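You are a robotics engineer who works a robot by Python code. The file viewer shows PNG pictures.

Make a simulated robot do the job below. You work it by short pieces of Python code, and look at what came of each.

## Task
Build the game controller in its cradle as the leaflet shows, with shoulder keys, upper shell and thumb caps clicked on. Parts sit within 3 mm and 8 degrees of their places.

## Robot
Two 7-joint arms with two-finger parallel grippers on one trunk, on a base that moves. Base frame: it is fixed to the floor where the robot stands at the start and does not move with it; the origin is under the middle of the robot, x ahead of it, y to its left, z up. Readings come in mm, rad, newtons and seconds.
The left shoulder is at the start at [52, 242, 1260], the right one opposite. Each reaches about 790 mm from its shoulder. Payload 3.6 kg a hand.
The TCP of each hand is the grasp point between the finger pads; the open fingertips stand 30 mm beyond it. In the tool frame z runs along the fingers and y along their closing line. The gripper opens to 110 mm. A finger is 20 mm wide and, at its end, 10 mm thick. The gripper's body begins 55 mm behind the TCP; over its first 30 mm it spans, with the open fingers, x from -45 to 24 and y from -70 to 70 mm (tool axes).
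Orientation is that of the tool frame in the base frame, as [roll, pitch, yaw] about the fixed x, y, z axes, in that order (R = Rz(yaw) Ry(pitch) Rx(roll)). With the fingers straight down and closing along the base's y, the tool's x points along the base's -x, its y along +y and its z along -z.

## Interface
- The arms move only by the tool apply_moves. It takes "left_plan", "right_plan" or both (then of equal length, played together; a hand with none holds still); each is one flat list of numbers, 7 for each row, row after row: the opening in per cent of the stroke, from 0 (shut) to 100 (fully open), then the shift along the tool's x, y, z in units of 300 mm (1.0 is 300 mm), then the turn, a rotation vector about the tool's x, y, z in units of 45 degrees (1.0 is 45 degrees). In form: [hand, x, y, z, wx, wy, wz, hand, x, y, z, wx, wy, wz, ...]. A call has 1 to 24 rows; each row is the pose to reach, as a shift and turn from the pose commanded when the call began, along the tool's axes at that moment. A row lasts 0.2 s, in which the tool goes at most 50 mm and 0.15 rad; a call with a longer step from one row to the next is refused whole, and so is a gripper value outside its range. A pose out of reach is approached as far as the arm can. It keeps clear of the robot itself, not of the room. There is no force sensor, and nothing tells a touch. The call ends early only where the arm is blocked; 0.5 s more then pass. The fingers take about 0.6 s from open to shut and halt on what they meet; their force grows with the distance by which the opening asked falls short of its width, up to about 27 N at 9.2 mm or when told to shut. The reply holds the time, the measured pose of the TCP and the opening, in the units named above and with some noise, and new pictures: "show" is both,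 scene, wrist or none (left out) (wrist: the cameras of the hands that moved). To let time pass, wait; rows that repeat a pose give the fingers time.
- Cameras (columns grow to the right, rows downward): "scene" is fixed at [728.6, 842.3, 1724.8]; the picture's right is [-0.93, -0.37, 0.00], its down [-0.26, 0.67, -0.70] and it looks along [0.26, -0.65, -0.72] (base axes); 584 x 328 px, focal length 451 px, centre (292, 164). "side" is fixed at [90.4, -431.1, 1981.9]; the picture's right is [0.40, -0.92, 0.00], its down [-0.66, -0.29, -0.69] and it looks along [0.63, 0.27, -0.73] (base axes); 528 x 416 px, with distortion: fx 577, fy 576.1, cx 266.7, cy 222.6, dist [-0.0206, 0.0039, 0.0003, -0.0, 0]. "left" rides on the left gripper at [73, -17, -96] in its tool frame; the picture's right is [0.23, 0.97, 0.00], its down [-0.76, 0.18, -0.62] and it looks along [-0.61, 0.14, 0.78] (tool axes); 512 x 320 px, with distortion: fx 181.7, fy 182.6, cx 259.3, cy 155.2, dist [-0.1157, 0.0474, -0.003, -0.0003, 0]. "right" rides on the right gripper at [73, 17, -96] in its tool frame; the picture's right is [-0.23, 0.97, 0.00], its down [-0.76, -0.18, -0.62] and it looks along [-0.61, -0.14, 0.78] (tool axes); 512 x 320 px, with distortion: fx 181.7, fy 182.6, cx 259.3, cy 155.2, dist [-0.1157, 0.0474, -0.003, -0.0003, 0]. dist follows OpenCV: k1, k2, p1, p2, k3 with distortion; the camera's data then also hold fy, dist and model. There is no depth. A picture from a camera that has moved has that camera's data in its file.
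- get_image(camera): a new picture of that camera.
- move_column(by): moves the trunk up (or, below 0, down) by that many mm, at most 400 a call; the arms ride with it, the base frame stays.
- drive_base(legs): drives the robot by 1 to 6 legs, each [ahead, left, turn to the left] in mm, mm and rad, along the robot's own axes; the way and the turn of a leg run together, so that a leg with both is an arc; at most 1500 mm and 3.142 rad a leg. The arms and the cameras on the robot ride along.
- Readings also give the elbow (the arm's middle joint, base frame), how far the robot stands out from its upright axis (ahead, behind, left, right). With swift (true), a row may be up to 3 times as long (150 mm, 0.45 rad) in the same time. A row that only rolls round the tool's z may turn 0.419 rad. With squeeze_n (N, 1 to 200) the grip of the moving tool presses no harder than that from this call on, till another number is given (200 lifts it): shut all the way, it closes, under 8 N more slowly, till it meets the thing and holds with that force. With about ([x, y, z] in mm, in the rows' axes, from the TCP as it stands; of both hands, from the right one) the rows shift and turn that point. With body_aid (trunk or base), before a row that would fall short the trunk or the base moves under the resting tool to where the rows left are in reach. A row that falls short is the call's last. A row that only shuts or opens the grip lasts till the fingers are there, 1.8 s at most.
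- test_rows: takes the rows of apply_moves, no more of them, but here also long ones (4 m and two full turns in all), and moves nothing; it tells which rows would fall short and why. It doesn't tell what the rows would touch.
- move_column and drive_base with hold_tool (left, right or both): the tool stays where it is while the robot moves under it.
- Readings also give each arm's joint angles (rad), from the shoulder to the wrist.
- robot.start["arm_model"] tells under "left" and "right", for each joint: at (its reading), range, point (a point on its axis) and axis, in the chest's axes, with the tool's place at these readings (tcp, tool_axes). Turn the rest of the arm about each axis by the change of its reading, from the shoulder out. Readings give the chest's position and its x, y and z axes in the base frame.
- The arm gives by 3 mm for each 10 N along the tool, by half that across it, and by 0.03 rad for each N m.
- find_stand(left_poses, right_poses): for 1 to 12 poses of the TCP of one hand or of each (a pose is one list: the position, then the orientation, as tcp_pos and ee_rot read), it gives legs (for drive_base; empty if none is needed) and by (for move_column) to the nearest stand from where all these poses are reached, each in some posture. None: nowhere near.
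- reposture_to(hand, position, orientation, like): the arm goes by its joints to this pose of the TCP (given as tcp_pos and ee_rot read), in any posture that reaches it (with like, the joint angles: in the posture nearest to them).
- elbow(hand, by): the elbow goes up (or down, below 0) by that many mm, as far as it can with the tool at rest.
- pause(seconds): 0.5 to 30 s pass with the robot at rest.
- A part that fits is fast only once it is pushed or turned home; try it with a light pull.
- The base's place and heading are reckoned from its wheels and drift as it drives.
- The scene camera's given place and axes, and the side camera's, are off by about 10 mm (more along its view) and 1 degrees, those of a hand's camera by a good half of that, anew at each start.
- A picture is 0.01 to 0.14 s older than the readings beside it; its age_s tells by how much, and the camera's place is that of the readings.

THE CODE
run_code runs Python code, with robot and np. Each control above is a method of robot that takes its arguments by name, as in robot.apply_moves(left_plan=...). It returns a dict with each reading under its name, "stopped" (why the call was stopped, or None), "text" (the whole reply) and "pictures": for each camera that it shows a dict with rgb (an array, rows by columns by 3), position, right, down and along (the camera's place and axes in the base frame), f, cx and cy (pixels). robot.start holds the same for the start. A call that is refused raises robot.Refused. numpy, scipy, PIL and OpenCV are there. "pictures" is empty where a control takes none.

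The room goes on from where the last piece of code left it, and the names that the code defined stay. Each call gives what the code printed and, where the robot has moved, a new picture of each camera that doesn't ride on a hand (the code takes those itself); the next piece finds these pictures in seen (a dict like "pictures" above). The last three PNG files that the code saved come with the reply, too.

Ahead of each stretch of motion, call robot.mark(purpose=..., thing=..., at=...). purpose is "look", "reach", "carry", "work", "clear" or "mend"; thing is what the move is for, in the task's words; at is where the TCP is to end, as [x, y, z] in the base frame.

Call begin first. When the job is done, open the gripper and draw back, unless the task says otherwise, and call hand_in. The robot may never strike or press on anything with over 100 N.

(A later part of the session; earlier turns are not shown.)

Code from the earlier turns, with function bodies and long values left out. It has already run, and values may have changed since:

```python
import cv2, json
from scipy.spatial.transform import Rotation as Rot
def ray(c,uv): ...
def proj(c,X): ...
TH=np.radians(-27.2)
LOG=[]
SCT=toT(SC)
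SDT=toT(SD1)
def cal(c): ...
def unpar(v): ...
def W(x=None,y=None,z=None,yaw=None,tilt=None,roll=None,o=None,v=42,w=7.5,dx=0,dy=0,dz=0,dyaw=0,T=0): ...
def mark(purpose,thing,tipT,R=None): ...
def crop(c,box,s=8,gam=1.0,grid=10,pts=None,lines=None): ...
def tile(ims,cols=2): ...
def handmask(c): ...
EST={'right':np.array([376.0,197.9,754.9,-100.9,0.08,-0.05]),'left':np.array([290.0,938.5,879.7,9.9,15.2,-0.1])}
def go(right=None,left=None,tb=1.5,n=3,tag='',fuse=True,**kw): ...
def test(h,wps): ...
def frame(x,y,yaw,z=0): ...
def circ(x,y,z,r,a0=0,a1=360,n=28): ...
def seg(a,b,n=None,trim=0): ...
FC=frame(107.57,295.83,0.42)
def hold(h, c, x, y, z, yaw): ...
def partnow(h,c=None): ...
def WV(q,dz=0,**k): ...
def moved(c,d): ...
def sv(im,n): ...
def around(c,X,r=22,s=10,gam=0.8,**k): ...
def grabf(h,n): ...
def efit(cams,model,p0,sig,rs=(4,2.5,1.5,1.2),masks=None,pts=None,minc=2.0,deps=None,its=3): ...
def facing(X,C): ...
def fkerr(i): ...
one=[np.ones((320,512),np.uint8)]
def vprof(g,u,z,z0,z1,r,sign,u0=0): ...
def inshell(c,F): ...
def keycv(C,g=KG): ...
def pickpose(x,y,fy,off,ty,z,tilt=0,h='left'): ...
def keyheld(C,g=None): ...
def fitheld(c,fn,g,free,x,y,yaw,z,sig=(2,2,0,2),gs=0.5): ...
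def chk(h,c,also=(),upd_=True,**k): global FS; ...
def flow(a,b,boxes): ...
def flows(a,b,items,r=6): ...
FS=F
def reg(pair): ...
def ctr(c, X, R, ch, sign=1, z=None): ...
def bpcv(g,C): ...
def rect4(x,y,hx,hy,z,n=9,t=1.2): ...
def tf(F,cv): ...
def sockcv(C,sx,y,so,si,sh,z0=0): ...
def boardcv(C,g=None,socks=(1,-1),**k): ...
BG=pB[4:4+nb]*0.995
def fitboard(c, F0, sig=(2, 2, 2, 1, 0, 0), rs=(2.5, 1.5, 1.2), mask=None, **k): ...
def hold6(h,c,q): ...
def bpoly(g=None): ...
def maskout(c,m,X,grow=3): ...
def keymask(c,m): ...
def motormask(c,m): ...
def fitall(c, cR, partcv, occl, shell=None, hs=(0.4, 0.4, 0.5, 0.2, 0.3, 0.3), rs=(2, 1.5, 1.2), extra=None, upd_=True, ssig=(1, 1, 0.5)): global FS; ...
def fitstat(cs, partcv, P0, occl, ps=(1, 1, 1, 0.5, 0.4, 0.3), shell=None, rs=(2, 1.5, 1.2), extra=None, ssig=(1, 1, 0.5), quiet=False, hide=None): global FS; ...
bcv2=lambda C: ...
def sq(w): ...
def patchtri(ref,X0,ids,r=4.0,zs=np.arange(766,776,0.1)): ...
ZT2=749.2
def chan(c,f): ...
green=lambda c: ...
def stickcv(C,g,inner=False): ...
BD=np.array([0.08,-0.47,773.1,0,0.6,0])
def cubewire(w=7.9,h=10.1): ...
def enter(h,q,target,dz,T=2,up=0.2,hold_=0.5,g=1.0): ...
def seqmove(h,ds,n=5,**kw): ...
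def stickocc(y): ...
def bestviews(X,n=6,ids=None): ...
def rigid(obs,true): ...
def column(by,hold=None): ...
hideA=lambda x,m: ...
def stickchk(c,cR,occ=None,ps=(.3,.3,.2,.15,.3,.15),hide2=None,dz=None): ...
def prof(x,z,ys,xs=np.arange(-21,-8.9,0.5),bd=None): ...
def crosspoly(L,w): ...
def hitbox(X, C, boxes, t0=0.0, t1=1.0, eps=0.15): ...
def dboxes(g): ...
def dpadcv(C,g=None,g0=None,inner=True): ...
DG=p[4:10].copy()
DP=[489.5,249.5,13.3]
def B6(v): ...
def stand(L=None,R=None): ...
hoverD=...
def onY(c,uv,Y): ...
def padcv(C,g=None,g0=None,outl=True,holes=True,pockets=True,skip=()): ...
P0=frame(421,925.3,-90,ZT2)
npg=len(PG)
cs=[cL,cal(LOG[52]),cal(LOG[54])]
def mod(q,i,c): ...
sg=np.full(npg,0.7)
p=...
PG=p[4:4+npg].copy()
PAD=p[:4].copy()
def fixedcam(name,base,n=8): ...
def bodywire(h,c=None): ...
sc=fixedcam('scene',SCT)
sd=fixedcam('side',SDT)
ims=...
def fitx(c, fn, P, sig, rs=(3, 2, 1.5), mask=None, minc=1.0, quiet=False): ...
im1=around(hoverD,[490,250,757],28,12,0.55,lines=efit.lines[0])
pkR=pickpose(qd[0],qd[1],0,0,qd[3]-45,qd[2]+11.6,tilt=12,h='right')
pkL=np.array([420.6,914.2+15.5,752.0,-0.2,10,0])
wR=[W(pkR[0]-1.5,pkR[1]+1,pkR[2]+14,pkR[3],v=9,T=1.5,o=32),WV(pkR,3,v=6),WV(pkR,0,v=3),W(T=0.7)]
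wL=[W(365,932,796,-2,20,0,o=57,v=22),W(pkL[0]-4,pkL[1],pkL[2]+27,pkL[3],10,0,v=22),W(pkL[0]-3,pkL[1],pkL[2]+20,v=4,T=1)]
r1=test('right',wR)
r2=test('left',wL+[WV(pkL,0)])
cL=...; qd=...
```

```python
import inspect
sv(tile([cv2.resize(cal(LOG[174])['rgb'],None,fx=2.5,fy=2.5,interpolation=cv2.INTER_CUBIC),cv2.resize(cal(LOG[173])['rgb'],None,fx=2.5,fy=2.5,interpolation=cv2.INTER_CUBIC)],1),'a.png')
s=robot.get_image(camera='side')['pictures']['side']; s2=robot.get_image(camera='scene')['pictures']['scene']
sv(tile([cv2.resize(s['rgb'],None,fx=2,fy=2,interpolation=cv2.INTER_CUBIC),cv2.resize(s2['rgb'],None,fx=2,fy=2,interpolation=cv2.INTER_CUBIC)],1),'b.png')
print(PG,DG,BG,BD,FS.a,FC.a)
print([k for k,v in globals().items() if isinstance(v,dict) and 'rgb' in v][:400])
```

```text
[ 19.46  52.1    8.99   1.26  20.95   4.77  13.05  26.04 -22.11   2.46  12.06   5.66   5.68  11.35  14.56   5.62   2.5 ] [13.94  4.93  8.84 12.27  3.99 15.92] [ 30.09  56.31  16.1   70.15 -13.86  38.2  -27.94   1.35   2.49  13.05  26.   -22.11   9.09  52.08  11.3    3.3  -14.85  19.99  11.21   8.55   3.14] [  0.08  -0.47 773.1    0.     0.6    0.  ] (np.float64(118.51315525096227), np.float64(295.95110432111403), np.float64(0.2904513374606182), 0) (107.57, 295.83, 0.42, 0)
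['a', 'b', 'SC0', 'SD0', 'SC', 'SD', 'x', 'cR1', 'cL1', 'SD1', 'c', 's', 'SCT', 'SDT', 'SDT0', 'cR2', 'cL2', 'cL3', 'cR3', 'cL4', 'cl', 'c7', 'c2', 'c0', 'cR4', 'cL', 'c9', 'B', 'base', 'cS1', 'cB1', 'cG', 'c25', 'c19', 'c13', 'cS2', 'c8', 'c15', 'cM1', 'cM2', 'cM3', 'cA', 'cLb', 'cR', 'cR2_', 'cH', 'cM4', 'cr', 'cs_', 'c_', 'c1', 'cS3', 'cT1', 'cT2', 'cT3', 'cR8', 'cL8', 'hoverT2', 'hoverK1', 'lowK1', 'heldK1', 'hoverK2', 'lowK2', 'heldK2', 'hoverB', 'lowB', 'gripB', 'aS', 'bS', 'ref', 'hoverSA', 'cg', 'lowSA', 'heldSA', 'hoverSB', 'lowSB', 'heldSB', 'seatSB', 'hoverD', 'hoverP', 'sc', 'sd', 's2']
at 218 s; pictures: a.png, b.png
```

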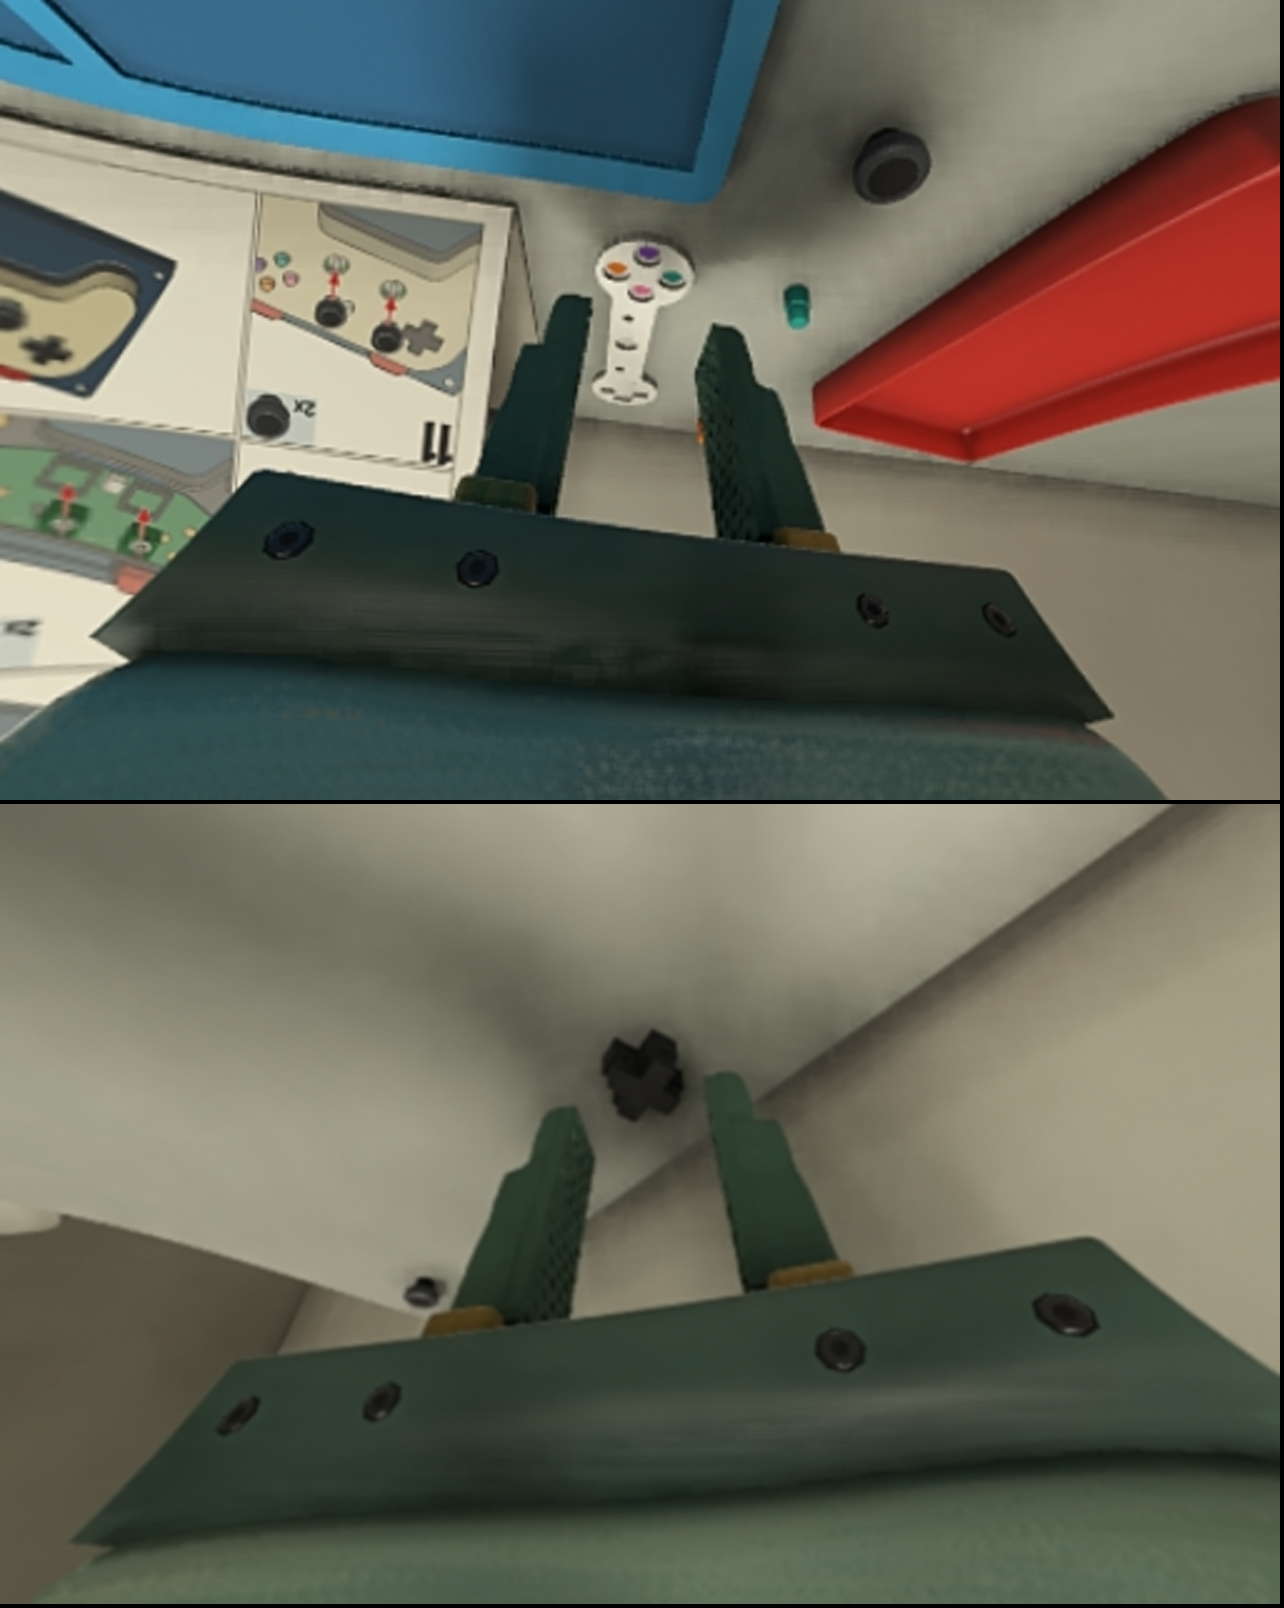

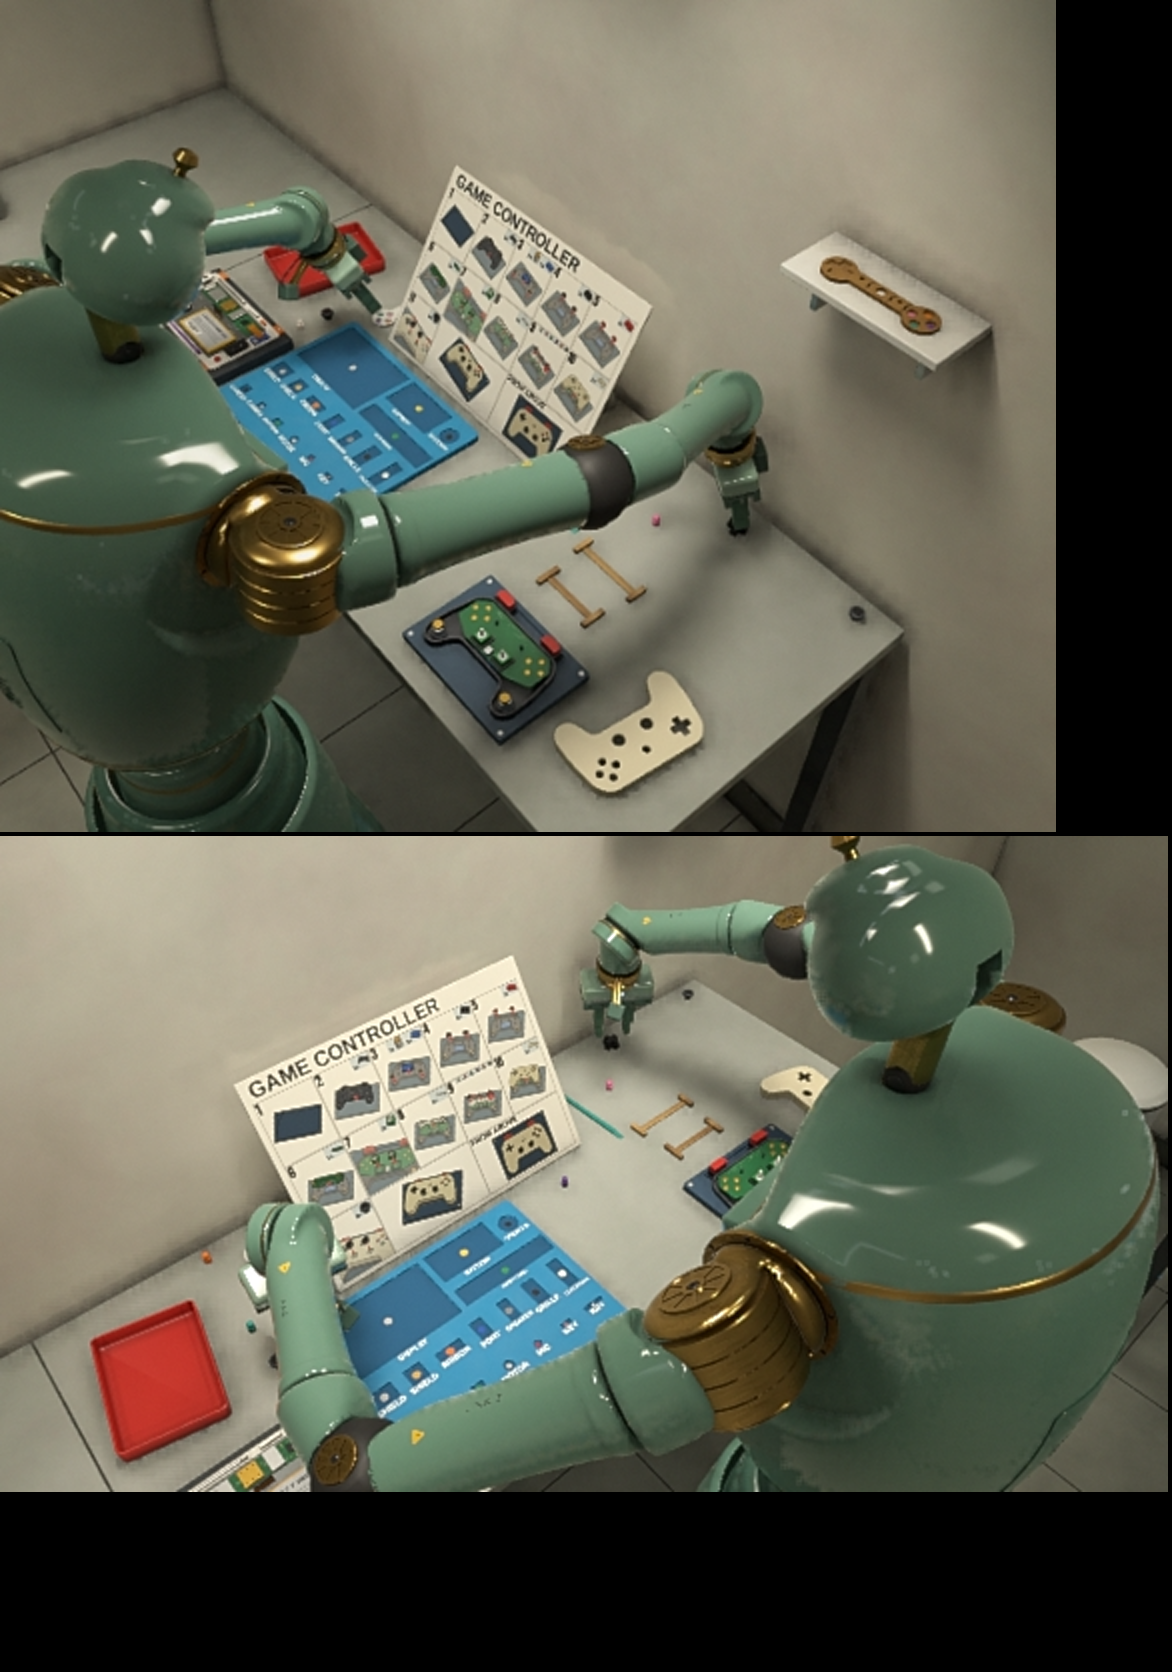

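```python
mark('reach','silicone pad',pkL)
o=column(-45,hold='both')
test('left',wL+[WV(pkL,v=6)]); test('right',wR)
cR=o['right']; cL=o['left']
qd2=fitx(cR,dpadcv,np.r_[489.51,249.0,749.58,13.27],(2,2,0,2),mask=one)
print(PAD)
qp=fitx(cL,padcv,np.r_[PAD[:4]],(2,2,0,1),mask=[handmask(cL)])
```

```text
right #175 [485.74 252.15 784.64 -31.73  12.11  -0.12] moved [-0.3  -0.17  0.56 -0.03  0.12 -0.04] open 35.6 [ 1.79  0.54 -2.01  0.92 -1.86  1.31 -2.43]
left #176 [343.71 919.58 798.53  -4.97  25.19  -0.05] moved [-0.38  0.48 -0.2   0.01  0.03 -0.01] open 35.3 [ 1.12  0.94 -0.95  1.61  1.46 -1.44  0.78]
t 219.6 chest [-153.29  523.61 1109.7 ] base [-238.7  515.1    7.1]
left 11 every row is in reach
right 7 every row is in reach
part [488.94 249.26 749.58  13.5    0.     0.  ] sd [0.06 0.06 0.   0.32 0.   0.  ] n=72 med=0.07px
[419.14 925.28 749.2  -90.21]
part [419.72 925.3  749.2  -90.18   0.     0.  ] sd [0.06 0.06 0.   0.08 0.   0.  ] n=240 med=0.14px
at 220 s; pictures: scene, side
```

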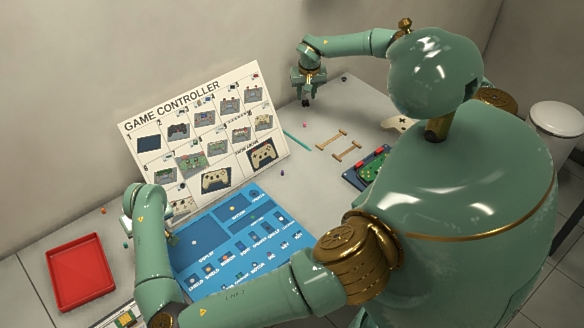

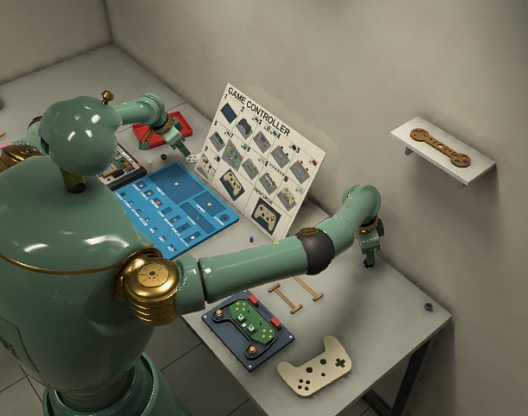

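```python
dR=np.r_[qd2[:2]-[489.51,249.0],0,0,0,0]; pkR=pkR+dR
pkL=pkL+[0.6,0,0,0,0,0]
wR=[W(pkR[0]-1.5,pkR[1]+1,pkR[2]+14,pkR[3],o=32,v=9,T=1.5),WV(pkR,3,v=6),WV(pkR,v=3),W(T=0.7)]
wL=[W(365,932,796,-2,20,0,o=57,v=22),W(pkL[0]-4,pkL[1],779,pkL[3],10,0,v=22),W(pkL[0]-3,pkL[1],772,v=4,T=1)]
mark('reach','silicone pad and d-pad',pkL)
lowD,lowP=go(right=wR,left=wL)
qd3=fitx(lowD,dpadcv,qd2,(1.5,1.5,0,2),mask=one); L1=efit.lines[0]
qp3=fitx(lowP,padcv,qp,(2,2,0,1),mask=[handmask(lowP)]); L2=efit.lines[0]
sv(tile([around(lowD,qd3[:3]+[0,0,8],45,8,lines=L1),crop(lowP,(130,0,390,230),4,lines=L2)],2),'a.png')
sv(cv2.resize(lowP['rgb'],None,fx=3,fy=3,interpolation=cv2.INTER_CUBIC),'b.png')
```

```text
right #177 t=221.5 rows=8 est [488.74 250.12 761.24 -31.72  12.01  -0.12] meas-pred [-0.49  1.53  0.11  0.01  0.04 -0.09] open 32.5 q [ 1.74  0.51 -2.    0.84 -1.84  1.28 -2.45] chz 1109.6
left #178 t=221.5 rows=8 est [418.51 930.12 771.79  -0.19   9.92   0.  ] meas-pred [ 0.56  0.76 -0.38  0.02 -0.14  0.  ] open 57.3 q [ 1.4   0.48 -1.01  0.74  1.55 -1.65  0.55] chz 1109.6
part [489.47 249.03 749.58  13.35   0.     0.  ] sd [0.06 0.06 0.   0.35 0.   0.  ] n=71 med=0.11px
part [418.73 925.04 749.2  -90.35   0.     0.  ] sd [0.03 0.04 0.   0.05 0.   0.  ] n=234 med=0.14px
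at 222 s; pictures: scene, side, a.png, b.png
```

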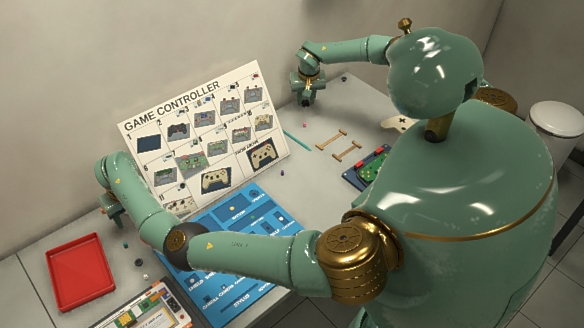

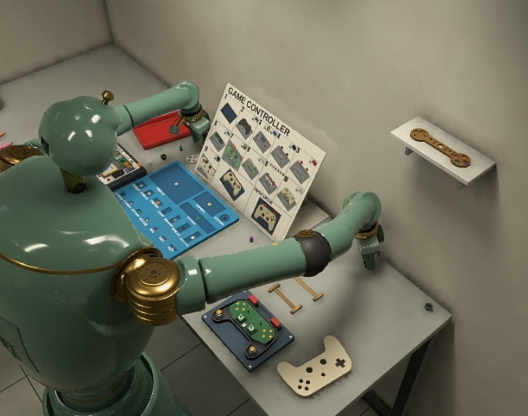

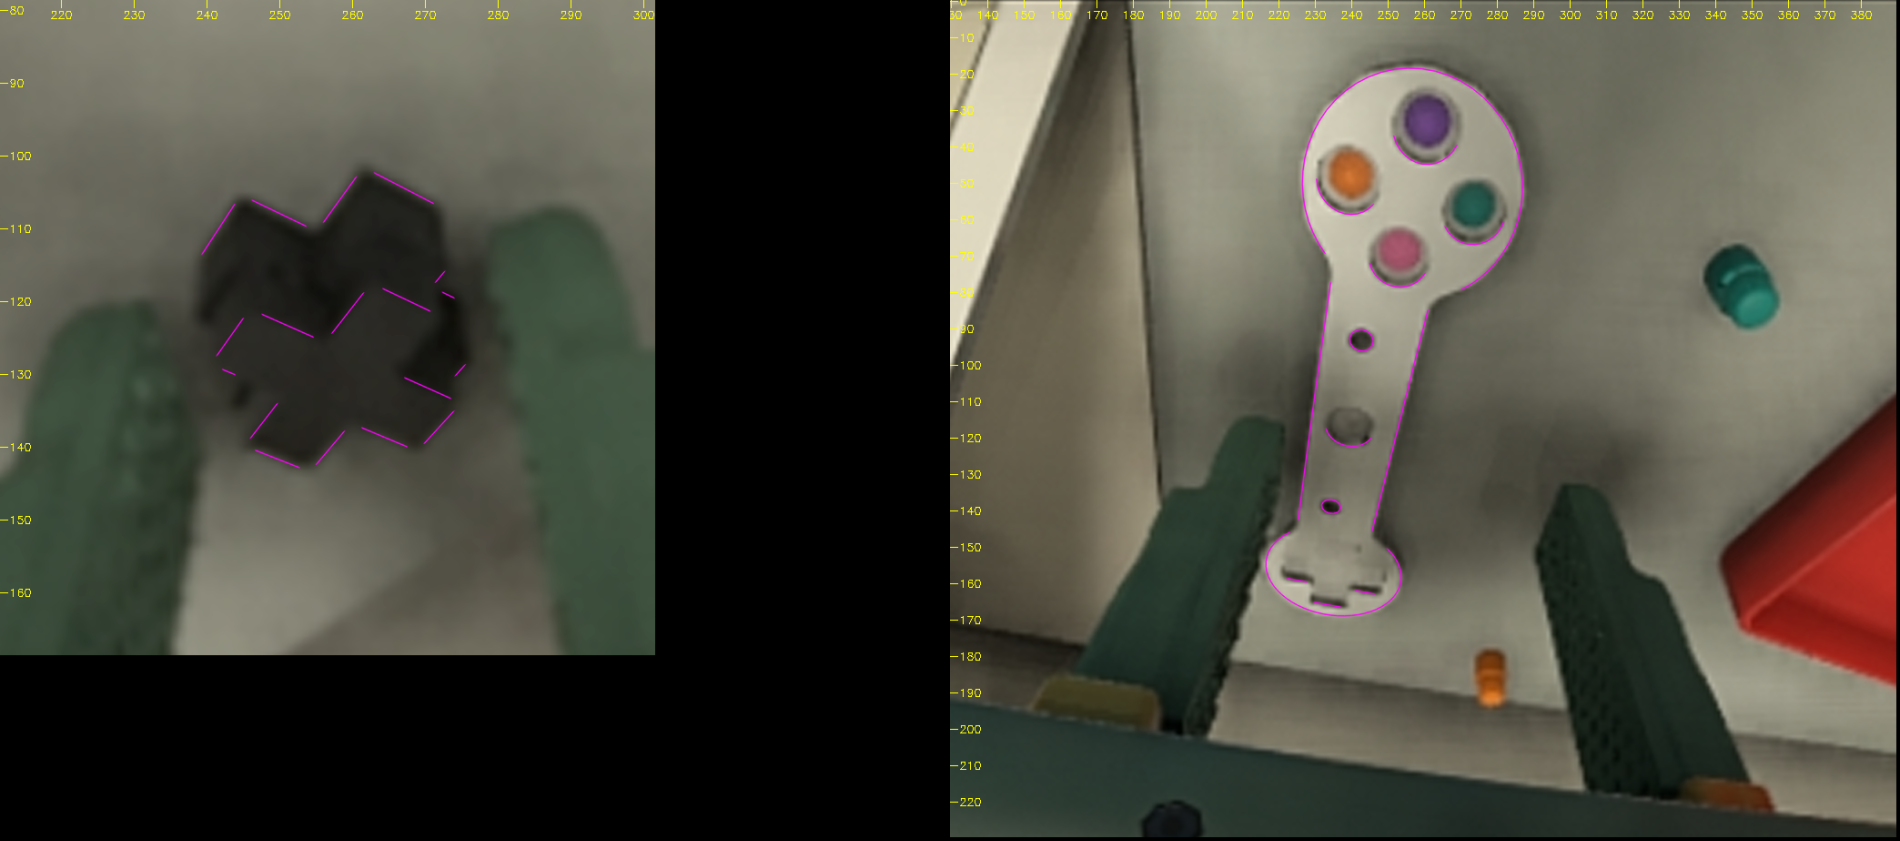

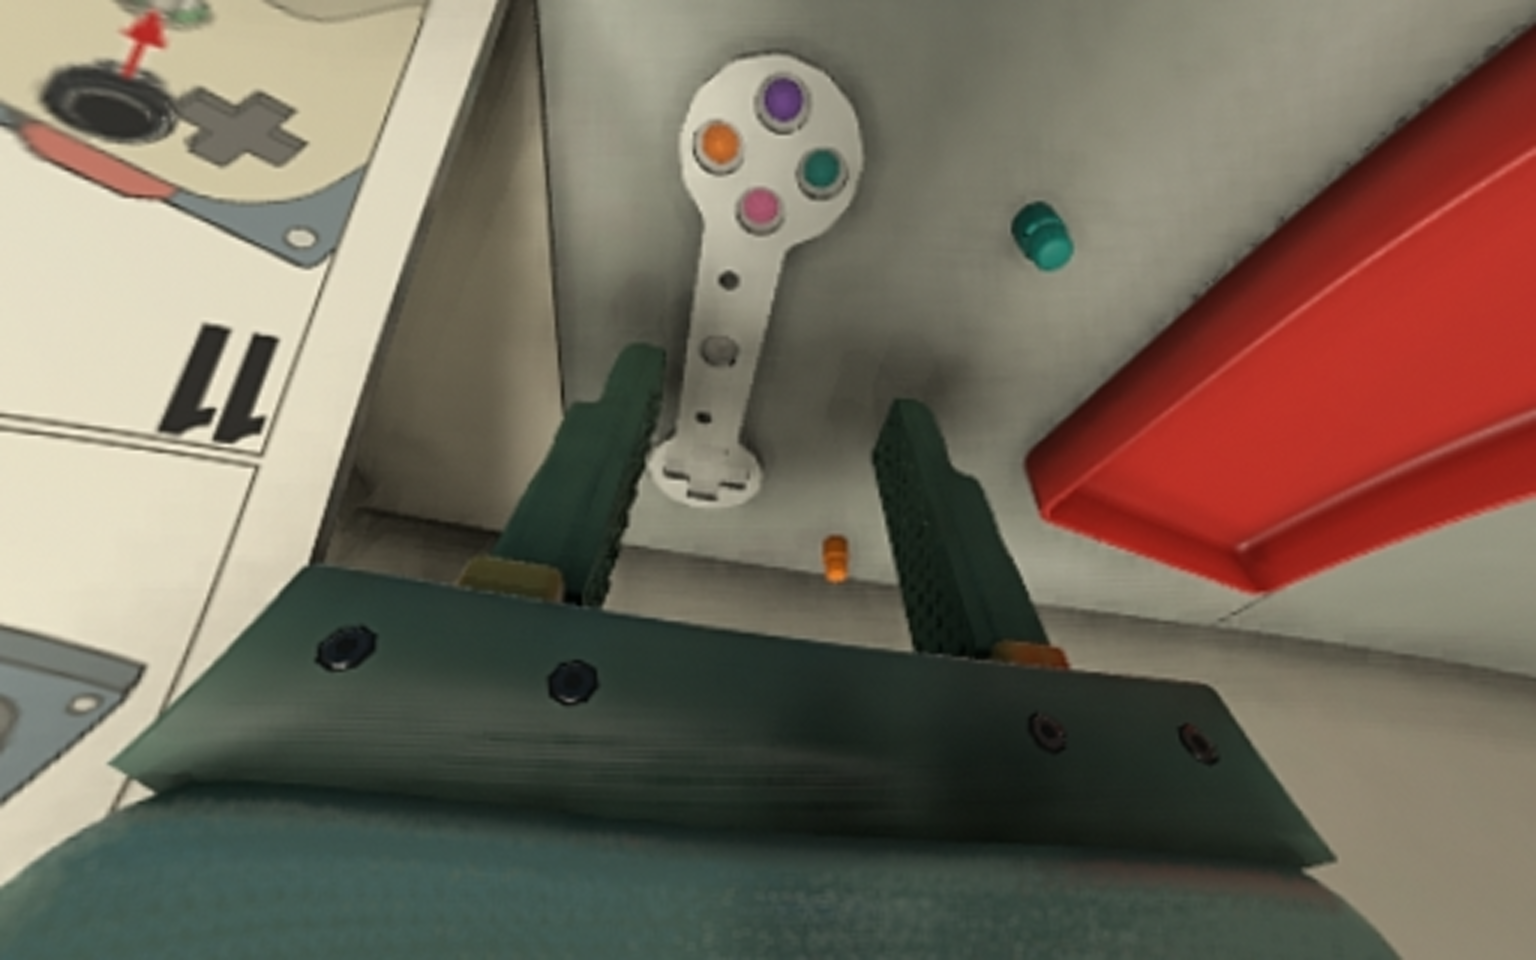

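```python
qpz=fitx(lowP,padcv,qp3,(1,1,2,1),mask=[handmask(lowP)])
print(fkerr(178),fkerr(177))
pkL=np.array([qp3[0]+1.46,qp3[1]+4.6,752.0,-0.33,10,0])
mark('reach','silicone pad and d-pad',pkL)
gD,lowP2=go(right=[W(o=0,T=3)],left=[WV(pkL,3,v=7),WV(pkL,v=2.5),W(T=0.7)])
qp4=fitx(lowP2,padcv,qp3,(1,1,2,1),mask=[handmask(lowP2)]); L2=efit.lines[0]
qd4=fitx(gD,dpadcv,qd3,(1.5,1.5,0,2),mask=one); L1=efit.lines[0]
sv(tile([around(gD,qd3[:3]+[0,0,8],45,8,lines=L1),crop(lowP2,(130,0,390,230),4,lines=L2)],2),'a.png')
```

```text
part [418.5  925.02 749.73 -90.36   0.     0.  ] sd [0.05 0.04 0.09 0.05 0.   0.  ] n=232 med=0.11px
[ 0.57 -0.52 -0.05  0.02 -0.13  0.03] [ 1.4   0.69  1.38 -0.07  0.08 -0.15]
right #179 t=222.9 rows=6 est [488.69 250.07 761.46 -31.7   12.02  -0.08] meas-pred [-0.16 -0.14  0.65  0.05  0.03  0.13] open 22.1 q [ 1.74  0.51 -2.    0.84 -1.84  1.27 -2.45] chz 1109.7
left #180 t=222.9 rows=6 est [420.15 929.6  751.71  -0.26   9.96   0.  ] meas-pred [-0.13 -0.11 -0.79  0.18 -0.12  0.01] open 57.3 q [ 1.39  0.44 -1.01  0.66  1.52 -1.58  0.48] chz 1109.7
part [418.34 925.77 749.83 -90.41   0.     0.  ] sd [0.05 0.04 0.07 0.04 0.   0.  ] n=233 med=0.12px
part [489.55 249.46 749.58  13.13   0.     0.  ] sd [0.06 0.06 0.   0.35 0.   0.  ] n=67 med=0.10px
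at 223 s; pictures: scene, side, a.png
```

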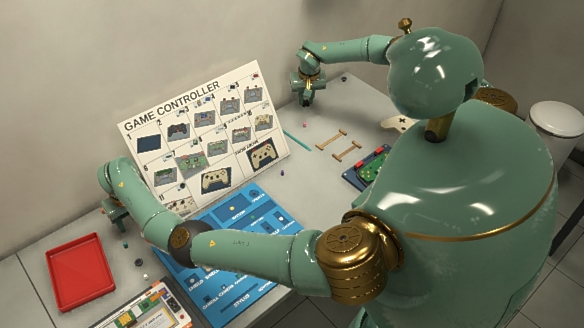

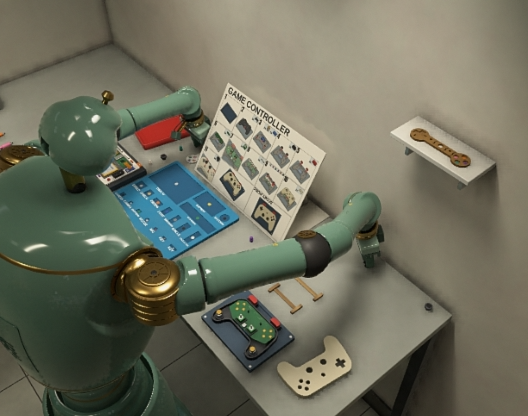

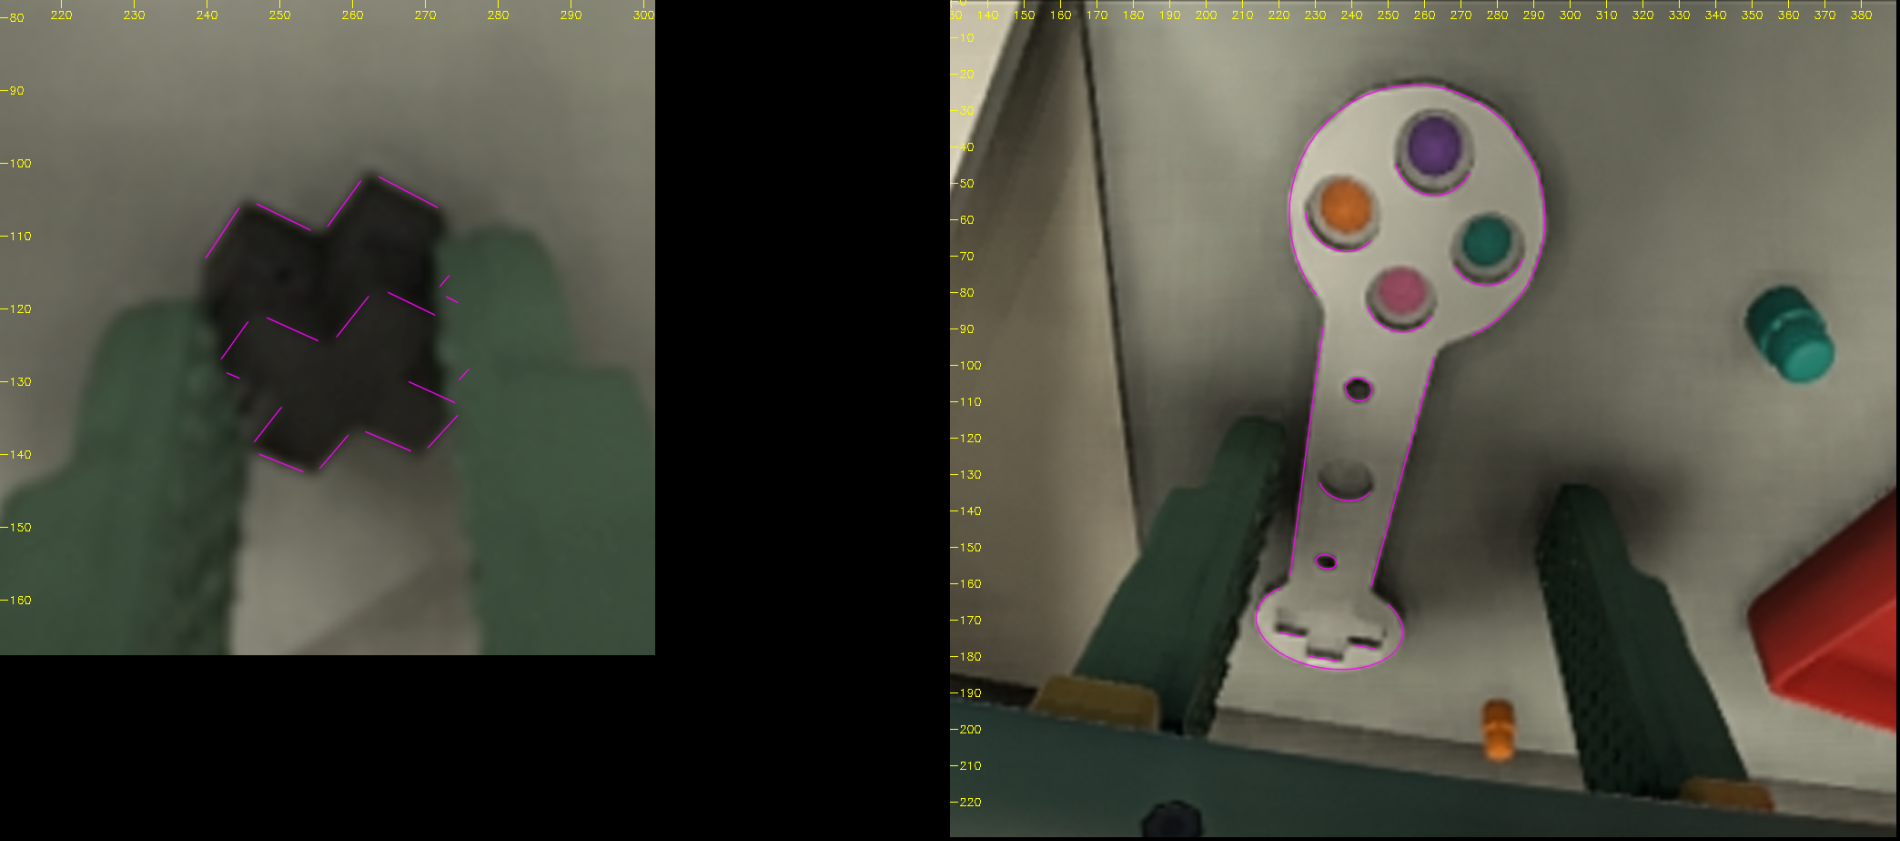

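```python
hold('right',gD,*qd4[:4])
mark('reach','silicone pad',EST['left'])
hD,gP=go(right=[W(dz=12,v=8),W(dx=-22,dy=-3,dz=40,v=25)],left=[W(o=18,dz=0.3,T=4),W(o=0,T=1.5)])
qp5=fitx(gP,padcv,qp4+[0,14.6,0,0,0,0],(1.5,1.5,.5,1,.3,.3),mask=[handmask(gP)]); L2=efit.lines[0]
p_,e_=partnow('right',hD); qd5=fitx(hD,dpadcv,np.r_[p_,e_],(1,1,0,1.5),mask=one); L1=efit.lines[0]; print(p_,e_)
sv(tile([around(hD,p_+[0,0,8],45,8,lines=L1),crop(gP,(130,0,390,230),4,lines=L2)],2),'a.png')
```

```text
held [ 1.44 -0.06 11.84]
right #181 t=225.2 rows=7 est [467.26 246.93 813.52 -31.71  12.02  -0.07] meas-pred [ 1.95 -0.49  0.22 -0.01  0.01  0.01] open 22.1 q [ 1.88  0.63 -2.04  1.1  -1.9   1.35 -2.37] chz 1109.6
left #182 t=225.2 rows=7 est [420.43 929.47 751.97  -0.21  10.    -0.01] meas-pred [ 1.03 -0.47 -0.15  0.18  0.14 -0.05] open 19.6 q [ 1.39  0.44 -1.01  0.67  1.52 -1.58  0.48] chz 1109.6
part [419.43 940.22 749.91 -90.3   -0.13   0.21] sd [0.07 0.07 0.11 0.07 0.23 0.09] n=150 med=0.10px
part [468.02 246.38 801.64  12.78  -0.     0.  ] sd [0.06 0.06 0.   0.33 0.   0.  ] n=62 med=0.11px
[468.12 246.31 801.64] [13.13 -0.    0.  ]
at 225 s; pictures: scene, side, a.png
```

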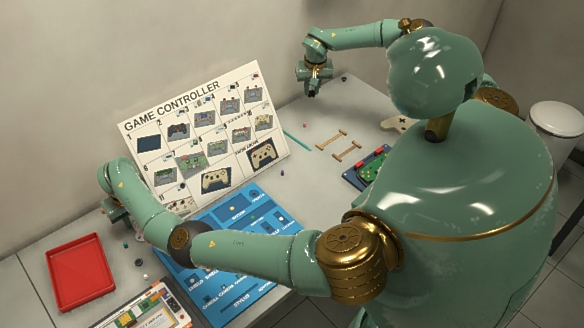

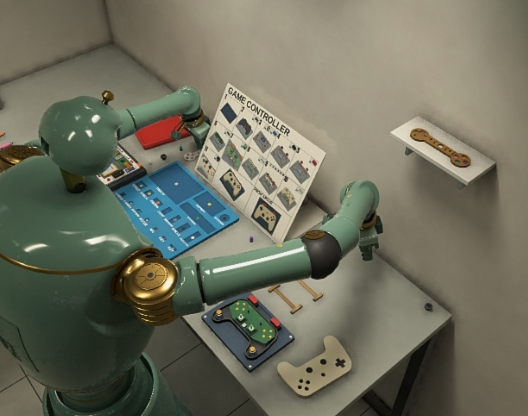

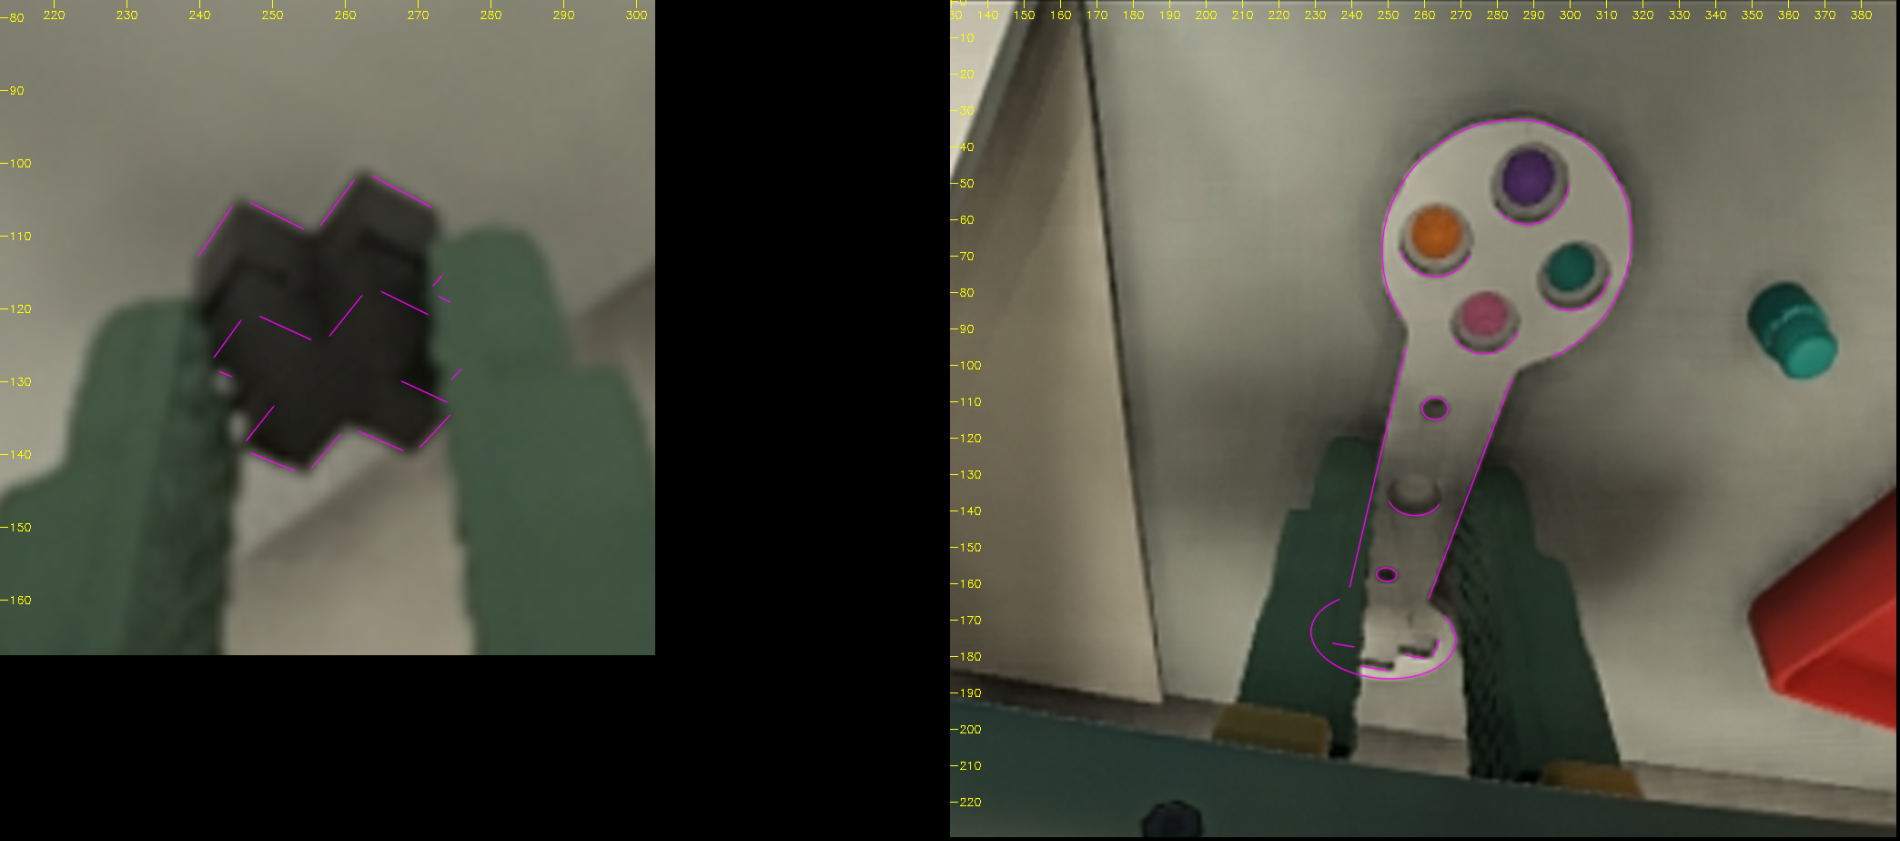

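```python
hold6('left',gP,[419.43,940.22,749.91,-90.3,0,0])
for L in LOG[60:175]:
    if 'par' in L: print(L['id'],L['hand'][0],np.round(L['par']).astype(int),'chz',round(L['st']['chest position'][2]),'hd',round(np.degrees(L['st']['robot x, y, heading'][2]-TH)),np.round(L['st'][L['hand']+'_joint angles'],1))
```

```text
d -28 [ 1.1  0.1 -1.5  1.2  1.5 -1.7 -1. ]
81 r [ 91  69 849  15  15   0] chz 1241 hd -28 [ 1.7  0.7 -2.3  1.8 -2.   0.8 -2.9]
82 l [ 161  257  804 -181    0    0] chz 1241 hd -28 [ 1.1  0.1 -1.5  1.3  1.6 -1.8 -0.9]
83 r [ 91  69 849  15  15   0] chz 1241 hd -28 [ 1.7  0.7 -2.3  1.8 -2.   0.8 -2.9]
84 l [ 225  569  778 -132    0    0] chz 1241 hd -28 [ 0.9  1.1 -1.4  1.9  1.4 -1.4 -0.5]
85 l [ 226  569  755 -131    0    0] chz 1241 hd -28 [ 0.8  1.  -1.4  1.9  1.4 -1.4 -0.5]
86 l [ 226  569  755 -131    0    0] chz 1241 hd -28 [ 0.8  1.  -1.4  1.9  1.4 -1.4 -0.5]
87 l [165 340 791   0   0   0] chz 1241 hd -28 [ 1.   0.4 -1.4  1.6  1.5 -1.8  2.3]
88 r [ 91  69 849  15  15   0] chz 1241 hd -28 [ 1.7  0.7 -2.3  1.8 -2.   0.8 -2.9]
89 l [165 339 785   0   0   0] chz 1241 hd -28 [ 1.   0.4 -1.4  1.6  1.5 -1.8  2.2]
90 r [ 91  69 849  15  15   0] chz 1241 hd -28 [ 1.7  0.7 -2.3  1.8 -2.   0.8 -2.9]
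91 l [165 340 778   0   0   0] chz 1241 hd -28 [ 1.   0.4 -1.4  1.6  1.5 -1.7  2.2]
92 r [ 91  69 849  15  15   0] chz 1241 hd -28 [ 1.7  0.7 -2.3  1.8 -2.   0.8 -2.9]
93 l [165 340 767   0   0   0] chz 1241 hd -28 [ 1.   0.4 -1.4  1.6  1.4 -1.7  2.2]
94 r [ 91  69 849  15  15   0] chz 1241 hd -28 [ 1.7  0.7 -2.3  1.8 -2.   0.8 -2.9]
95 l [165 348 804   0   0   0] chz 1241 hd -28 [ 1.   0.4 -1.4  1.7  1.5 -1.8  2.3]
96 r [ 91  69 849  15  15   0] chz 1241 hd -28 [ 1.7  0.7 -2.3  1.8 -2.   0.8 -2.9]
97 l [153 457 775 -58   0   0] chz 1241 hd -28 [ 0.9  0.7 -1.5  2.   1.4 -1.7  1.2]
98 l [155 459 754 -58   0   0] chz 1241 hd -28 [ 0.9  0.7 -1.5  1.9  1.3 -1.6  1.2]
99 l [155 459 754 -58   0   0] chz 1241 hd -28 [ 0.9  0.7 -1.5  1.9  1.3 -1.6  1.2]
100 l [158 253 793   0   0   0] chz 1241 hd -28 [ 1.1  0.1 -1.4  1.3  1.5 -1.8  2.2]
101 r [ 91  69 849  15  15   0] chz 1241 hd -28 [ 1.7  0.7 -2.3  1.8 -2.   0.8 -2.9]
102 l [160 252 786   0   0   0] chz 1241 hd -28 [ 1.1  0.1 -1.4  1.3  1.5 -1.7  2.2]
103 r [ 91  69 849  15  15   0] chz 1241 hd -28 [ 1.7  0.7 -2.3  1.8 -2.   0.8 -2.9]
104 l [160 253 780   0   0   0] chz 1241 hd -28 [ 1.   0.1 -1.4  1.2  1.5 -1.7  2.2]
105 r [ 91  69 849  15  15   0] chz 1241 hd -28 [ 1.7  0.7 -2.3  1.8 -2.   0.8 -2.9]
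106 l [160 253 773   0   0   0] chz 1241 hd -28 [ 1.   0.1 -1.4  1.2  1.5 -1.7  2.2]
107 r [ 91  69 849  15  15   0] chz 1241 hd -28 [ 1.7  0.7 -2.3  1.8 -2.   0.8 -2.9]
108 r [ 91  69 849  15  15   0] chz 1241 hd -28 [ 1.7  0.7 -2.3  1.8 -2.   0.8 -2.9]
109 l [160 253 782   0   0   0] chz 1240 hd -28 [ 1.   0.1 -1.4  1.3  1.5 -1.7  2.2]
110 r [ 91  69 849  15  15   0] chz 1240 hd -28 [ 1.7  0.7 -2.3  1.8 -2.   0.8 -2.9]
111 l [160 263 809   0   0   0] chz 1240 hd -28 [ 1.1  0.2 -1.4  1.4  1.6 -1.8  2.2]
112 r [ 91  69 849  15  15   0] chz 1240 hd -28 [ 1.7  0.7 -2.3  1.8 -2.   0.8 -2.9]
113 l [299 571 776  16   0   0] chz 1240 hd -28 [ 0.9  1.  -1.3  1.7  1.5 -1.5  1.9]
114 l [298 571 754  16   0   0] chz 1240 hd -28 [ 0.8  1.  -1.3  1.6  1.5 -1.4  1.8]
115 l [298 571 754  16   0   0] chz 1240 hd -28 [ 0.8  1.  -1.3  1.6  1.5 -1.4  1.8]
116 l [158 340 792  -1   0   0] chz 1240 hd -28 [ 1.   0.4 -1.4  1.6  1.5 -1.8  2.3]
117 r [ 91  69 849  15  15   0] chz 1240 hd -28 [ 1.7  0.7 -2.3  1.8 -2.   0.8 -2.9]
118 l [159 341 786  -1   0   0] chz 1240 hd -28 [ 1.   0.4 -1.4  1.6  1.5 -1.8  2.3]
119 r [ 91  69 849  15  15   0] chz 1240 hd -28 [ 1.7  0.7 -2.3  1.8 -2.   0.8 -2.9]
120 l [159 341 778  -1   0   0] chz 1240 hd -28 [ 1.   0.4 -1.4  1.6  1.5 -1.8  2.3]
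121 r [ 91  69 849  15  15   0] chz 1240 hd -28 [ 1.7  0.7 -2.3  1.8 -2.   0.8 -2.9]
122 l [159 341 772  -1   0   0] chz 1241 hd -28 [ 1.   0.4 -1.4  1.6  1.5 -1.8  2.3]
123 r [ 91  69 849  15  15   0] chz 1241 hd -28 [ 1.7  0.7 -2.3  1.8 -2.   0.8 -2.9]
124 l [159 341 782  -1   0   0] chz 1242 hd -28 [ 1.   0.4 -1.4  1.6  1.5 -1.8  2.3]
125 r [ 91  69 849  15  15   0] chz 1242 hd -28 [ 1.7  0.7 -2.3  1.8 -2.   0.8 -2.9]
126 l [149 366 815  -1   0   0] chz 1242 hd -28 [ 1.   0.5 -1.4  1.8  1.6 -1.8  2.4]
127 r [ 91  69 849  15  15   0] chz 1242 hd -28 [ 1.7  0.7 -2.3  1.8 -2.   0.8 -2.9]
128 l [ 47 512 771  -3   0   0] chz 1242 hd -28 [ 0.7  0.8 -1.6  2.3  1.1 -1.7  2.5]
129 l [ 48 510 751  -3   0   0] chz 1242 hd -28 [ 0.7  0.8 -1.6  2.2  1.1 -1.7  2.4]
130 l [ 48 510 750  -3   0   0] chz 1242 hd -28 [ 0.7  0.8 -1.6  2.2  1.1 -1.7  2.4]
131 l [105 298 791   0   0   0] chz 1242 hd -28 [ 1.   0.2 -1.5  1.6  1.5 -1.8  2.4]
132 r [ 91  69 849  15  15   0] chz 1242 hd -28 [ 1.7  0.7 -2.3  1.8 -2.   0.8 -2.9]
133 l [104 297 785   0   0   0] chz 1242 hd -28 [ 1.   0.2 -1.5  1.6  1.5 -1.8  2.4]
134 r [ 91  69 849  15  15   0] chz 1242 hd -28 [ 1.7  0.7 -2.3  1.8 -2.   0.8 -2.9]
135 l [104 297 779   0   0   0] chz 1242 hd -28 [ 1.   0.2 -1.5  1.6  1.5 -1.8  2.4]
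136 r [ 91  69 849  15  15   0] chz 1242 hd -28 [ 1.7  0.7 -2.3  1.8 -2.   0.8 -2.9]
137 l [105 297 773   0   0   0] chz 1242 hd -28 [ 1.   0.2 -1.5  1.6  1.4 -1.8  2.4]
138 r [ 91  69 849  15  15   0] chz 1242 hd -28 [ 1.7  0.7 -2.3  1.8 -2.   0.8 -2.9]
139 l [127 307 810   0   0   0] chz 1242 hd -28 [ 1.   0.3 -1.4  1.6  1.5 -1.9  2.4]
140 r [ 91  69 849  15  15   0] chz 1242 hd -28 [ 1.7  0.7 -2.3  1.8 -2.   0.8 -2.9]
141 l [253 397 783  -8   0   0] chz 1242 hd -28 [ 1.   0.6 -1.3  1.5  1.5 -1.7  1.8]
142 l [252 397 754  -7   0   0] chz 1242 hd -28 [ 0.9  0.5 -1.3  1.4  1.4 -1.6  1.8]
143 l [252 397 754  -7   0   0] chz 1242 hd -28 [ 0.9  0.5 -1.3  1.4  1.4 -1.6  1.8]
144 l [104 318 791 -90   0   0] chz 1242 hd -28 [ 1.   0.3 -1.5  1.7  1.5 -1.8  0.9]
145 r [ 91  69 849  15  15   0] chz 1242 hd -28 [ 1.7  0.7 -2.3  1.8 -2.   0.8 -2.9]
146 l [104 317 784 -90   0   0] chz 1242 hd -28 [ 1.   0.3 -1.5  1.7  1.5 -1.8  0.9]
147 r [ 91  69 849  15  15   0] chz 1242 hd -28 [ 1.7  0.7 -2.3  1.8 -2.   0.8 -2.9]
148 l [104 318 784 -90   0   0] chz 1242 hd -28 [ 1.   0.3 -1.5  1.7  1.5 -1.8  0.9]
149 r [ 91  69 849  15  15   0] chz 1242 hd -28 [ 1.7  0.7 -2.3  1.8 -2.   0.8 -2.9]
150 l [105 319 780 -90   0   0] chz 1242 hd -28 [ 1.   0.3 -1.5  1.7  1.5 -1.8  0.9]
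151 r [ 91  69 849  15  15   0] chz 1242 hd -28 [ 1.7  0.7 -2.3  1.8 -2.   0.8 -2.9]
152 l [105 318 780 -90   0   0] chz 1242 hd -28 [ 1.   0.3 -1.5  1.7  1.4 -1.8  0.9]
153 r [ 91  69 849  15  15   0] chz 1242 hd -28 [ 1.7  0.7 -2.3  1.8 -2.   0.8 -2.9]
154 l [120 343 842 -90   0   0] chz 1242 hd -28 [ 1.1  0.4 -1.5  1.9  1.6 -1.9  1. ]
155 r [ 91  69 849  15  15   0] chz 1242 hd -28 [ 1.7  0.7 -2.3  1.8 -2.   0.8 -2.9]
156 r [264 372 849  51  15   0] chz 1240 hd 7 [ 1.7  0.7 -2.3  1.8 -2.   0.8 -2.9]
157 l [131 611 841 -55   0   0] chz 1240 hd 7 [ 1.1  0.4 -1.5  1.9  1.6 -1.9  1. ]
158 r [265 377 850  50  15   0] chz 1110 hd 7 [ 2.2  0.9 -2.2  2.1 -1.9  1.1 -3. ]
159 l [137 618 841 -56   0   0] chz 1110 hd 7 [ 1.5  0.4 -1.5  2.2  2.1 -2.1  1.4]
160 r [263 376 850  51  15   0] chz 1110 hd 7 [ 2.2  0.9 -2.2  2.1 -1.9  1.1 -3. ]
161 r [493 181 783 -14  15   0] chz 1110 hd 7 [ 1.8  0.7 -2.1  0.9 -1.7  1.1 -2.8]
162 r [499 178 756 -14  15   0] chz 1110 hd 7 [ 1.7  0.6 -2.1  0.8 -1.7  1.1 -2.9]
163 r [499 178 756 -14  15   0] chz 1110 hd 7 [ 1.7  0.6 -2.1  0.8 -1.7  1.1 -2.9]
164 r [499 178 801 -14  15   0] chz 1153 hd 7 [ 1.6  0.5 -2.1  0.6 -1.6  1.1 -3. ]
165 l [131 614 886 -55   0   0] chz 1153 hd 7 [ 1.5  0.4 -1.4  2.1  2.1 -2.1  1.3]
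166 r [103 276 788 -90  15   0] chz 1150 hd 7 [ 1.7  0.9 -2.2  2.4 -2.6  1.7 -0.4]
167 r [103 276 785 -90  15   0] chz 1150 hd 7 [ 1.7  0.9 -2.2  2.4 -2.6  1.7 -0.4]
168 r [102 276 780 -90  15   0] chz 1150 hd 7 [ 1.7  0.9 -2.2  2.4 -2.6  1.7 -0.4]
169 r [102 275 779 -90  15   0] chz 1150 hd 7 [ 1.7  0.9 -2.2  2.4 -2.6  1.7 -0.4]
170 r [102 275 783 -90  15   0] chz 1150 hd 7 [ 1.7  0.9 -2.2  2.4 -2.6  1.7 -0.4]
171 r [102 275 780 -90  15   0] chz 1150 hd 7 [ 1.7  0.9 -2.2  2.4 -2.6  1.7 -0.4]
172 r [142 283 823 -90  15   0] chz 1150 hd 7 [ 1.8  0.9 -2.1  2.3 -2.4  1.8 -0.6]
173 r [486 252 784 -32  12   0] chz 1153 hd 7 [ 1.6  0.4 -2.   0.6 -1.8  1.3 -2.6]
174 l [344 919 799  -5  25   0] chz 1153 hd 7 [ 1.   0.9 -1.   1.5  1.4 -1.3  0.7]
at 225 s; pictures: none, as the robot has not moved
```

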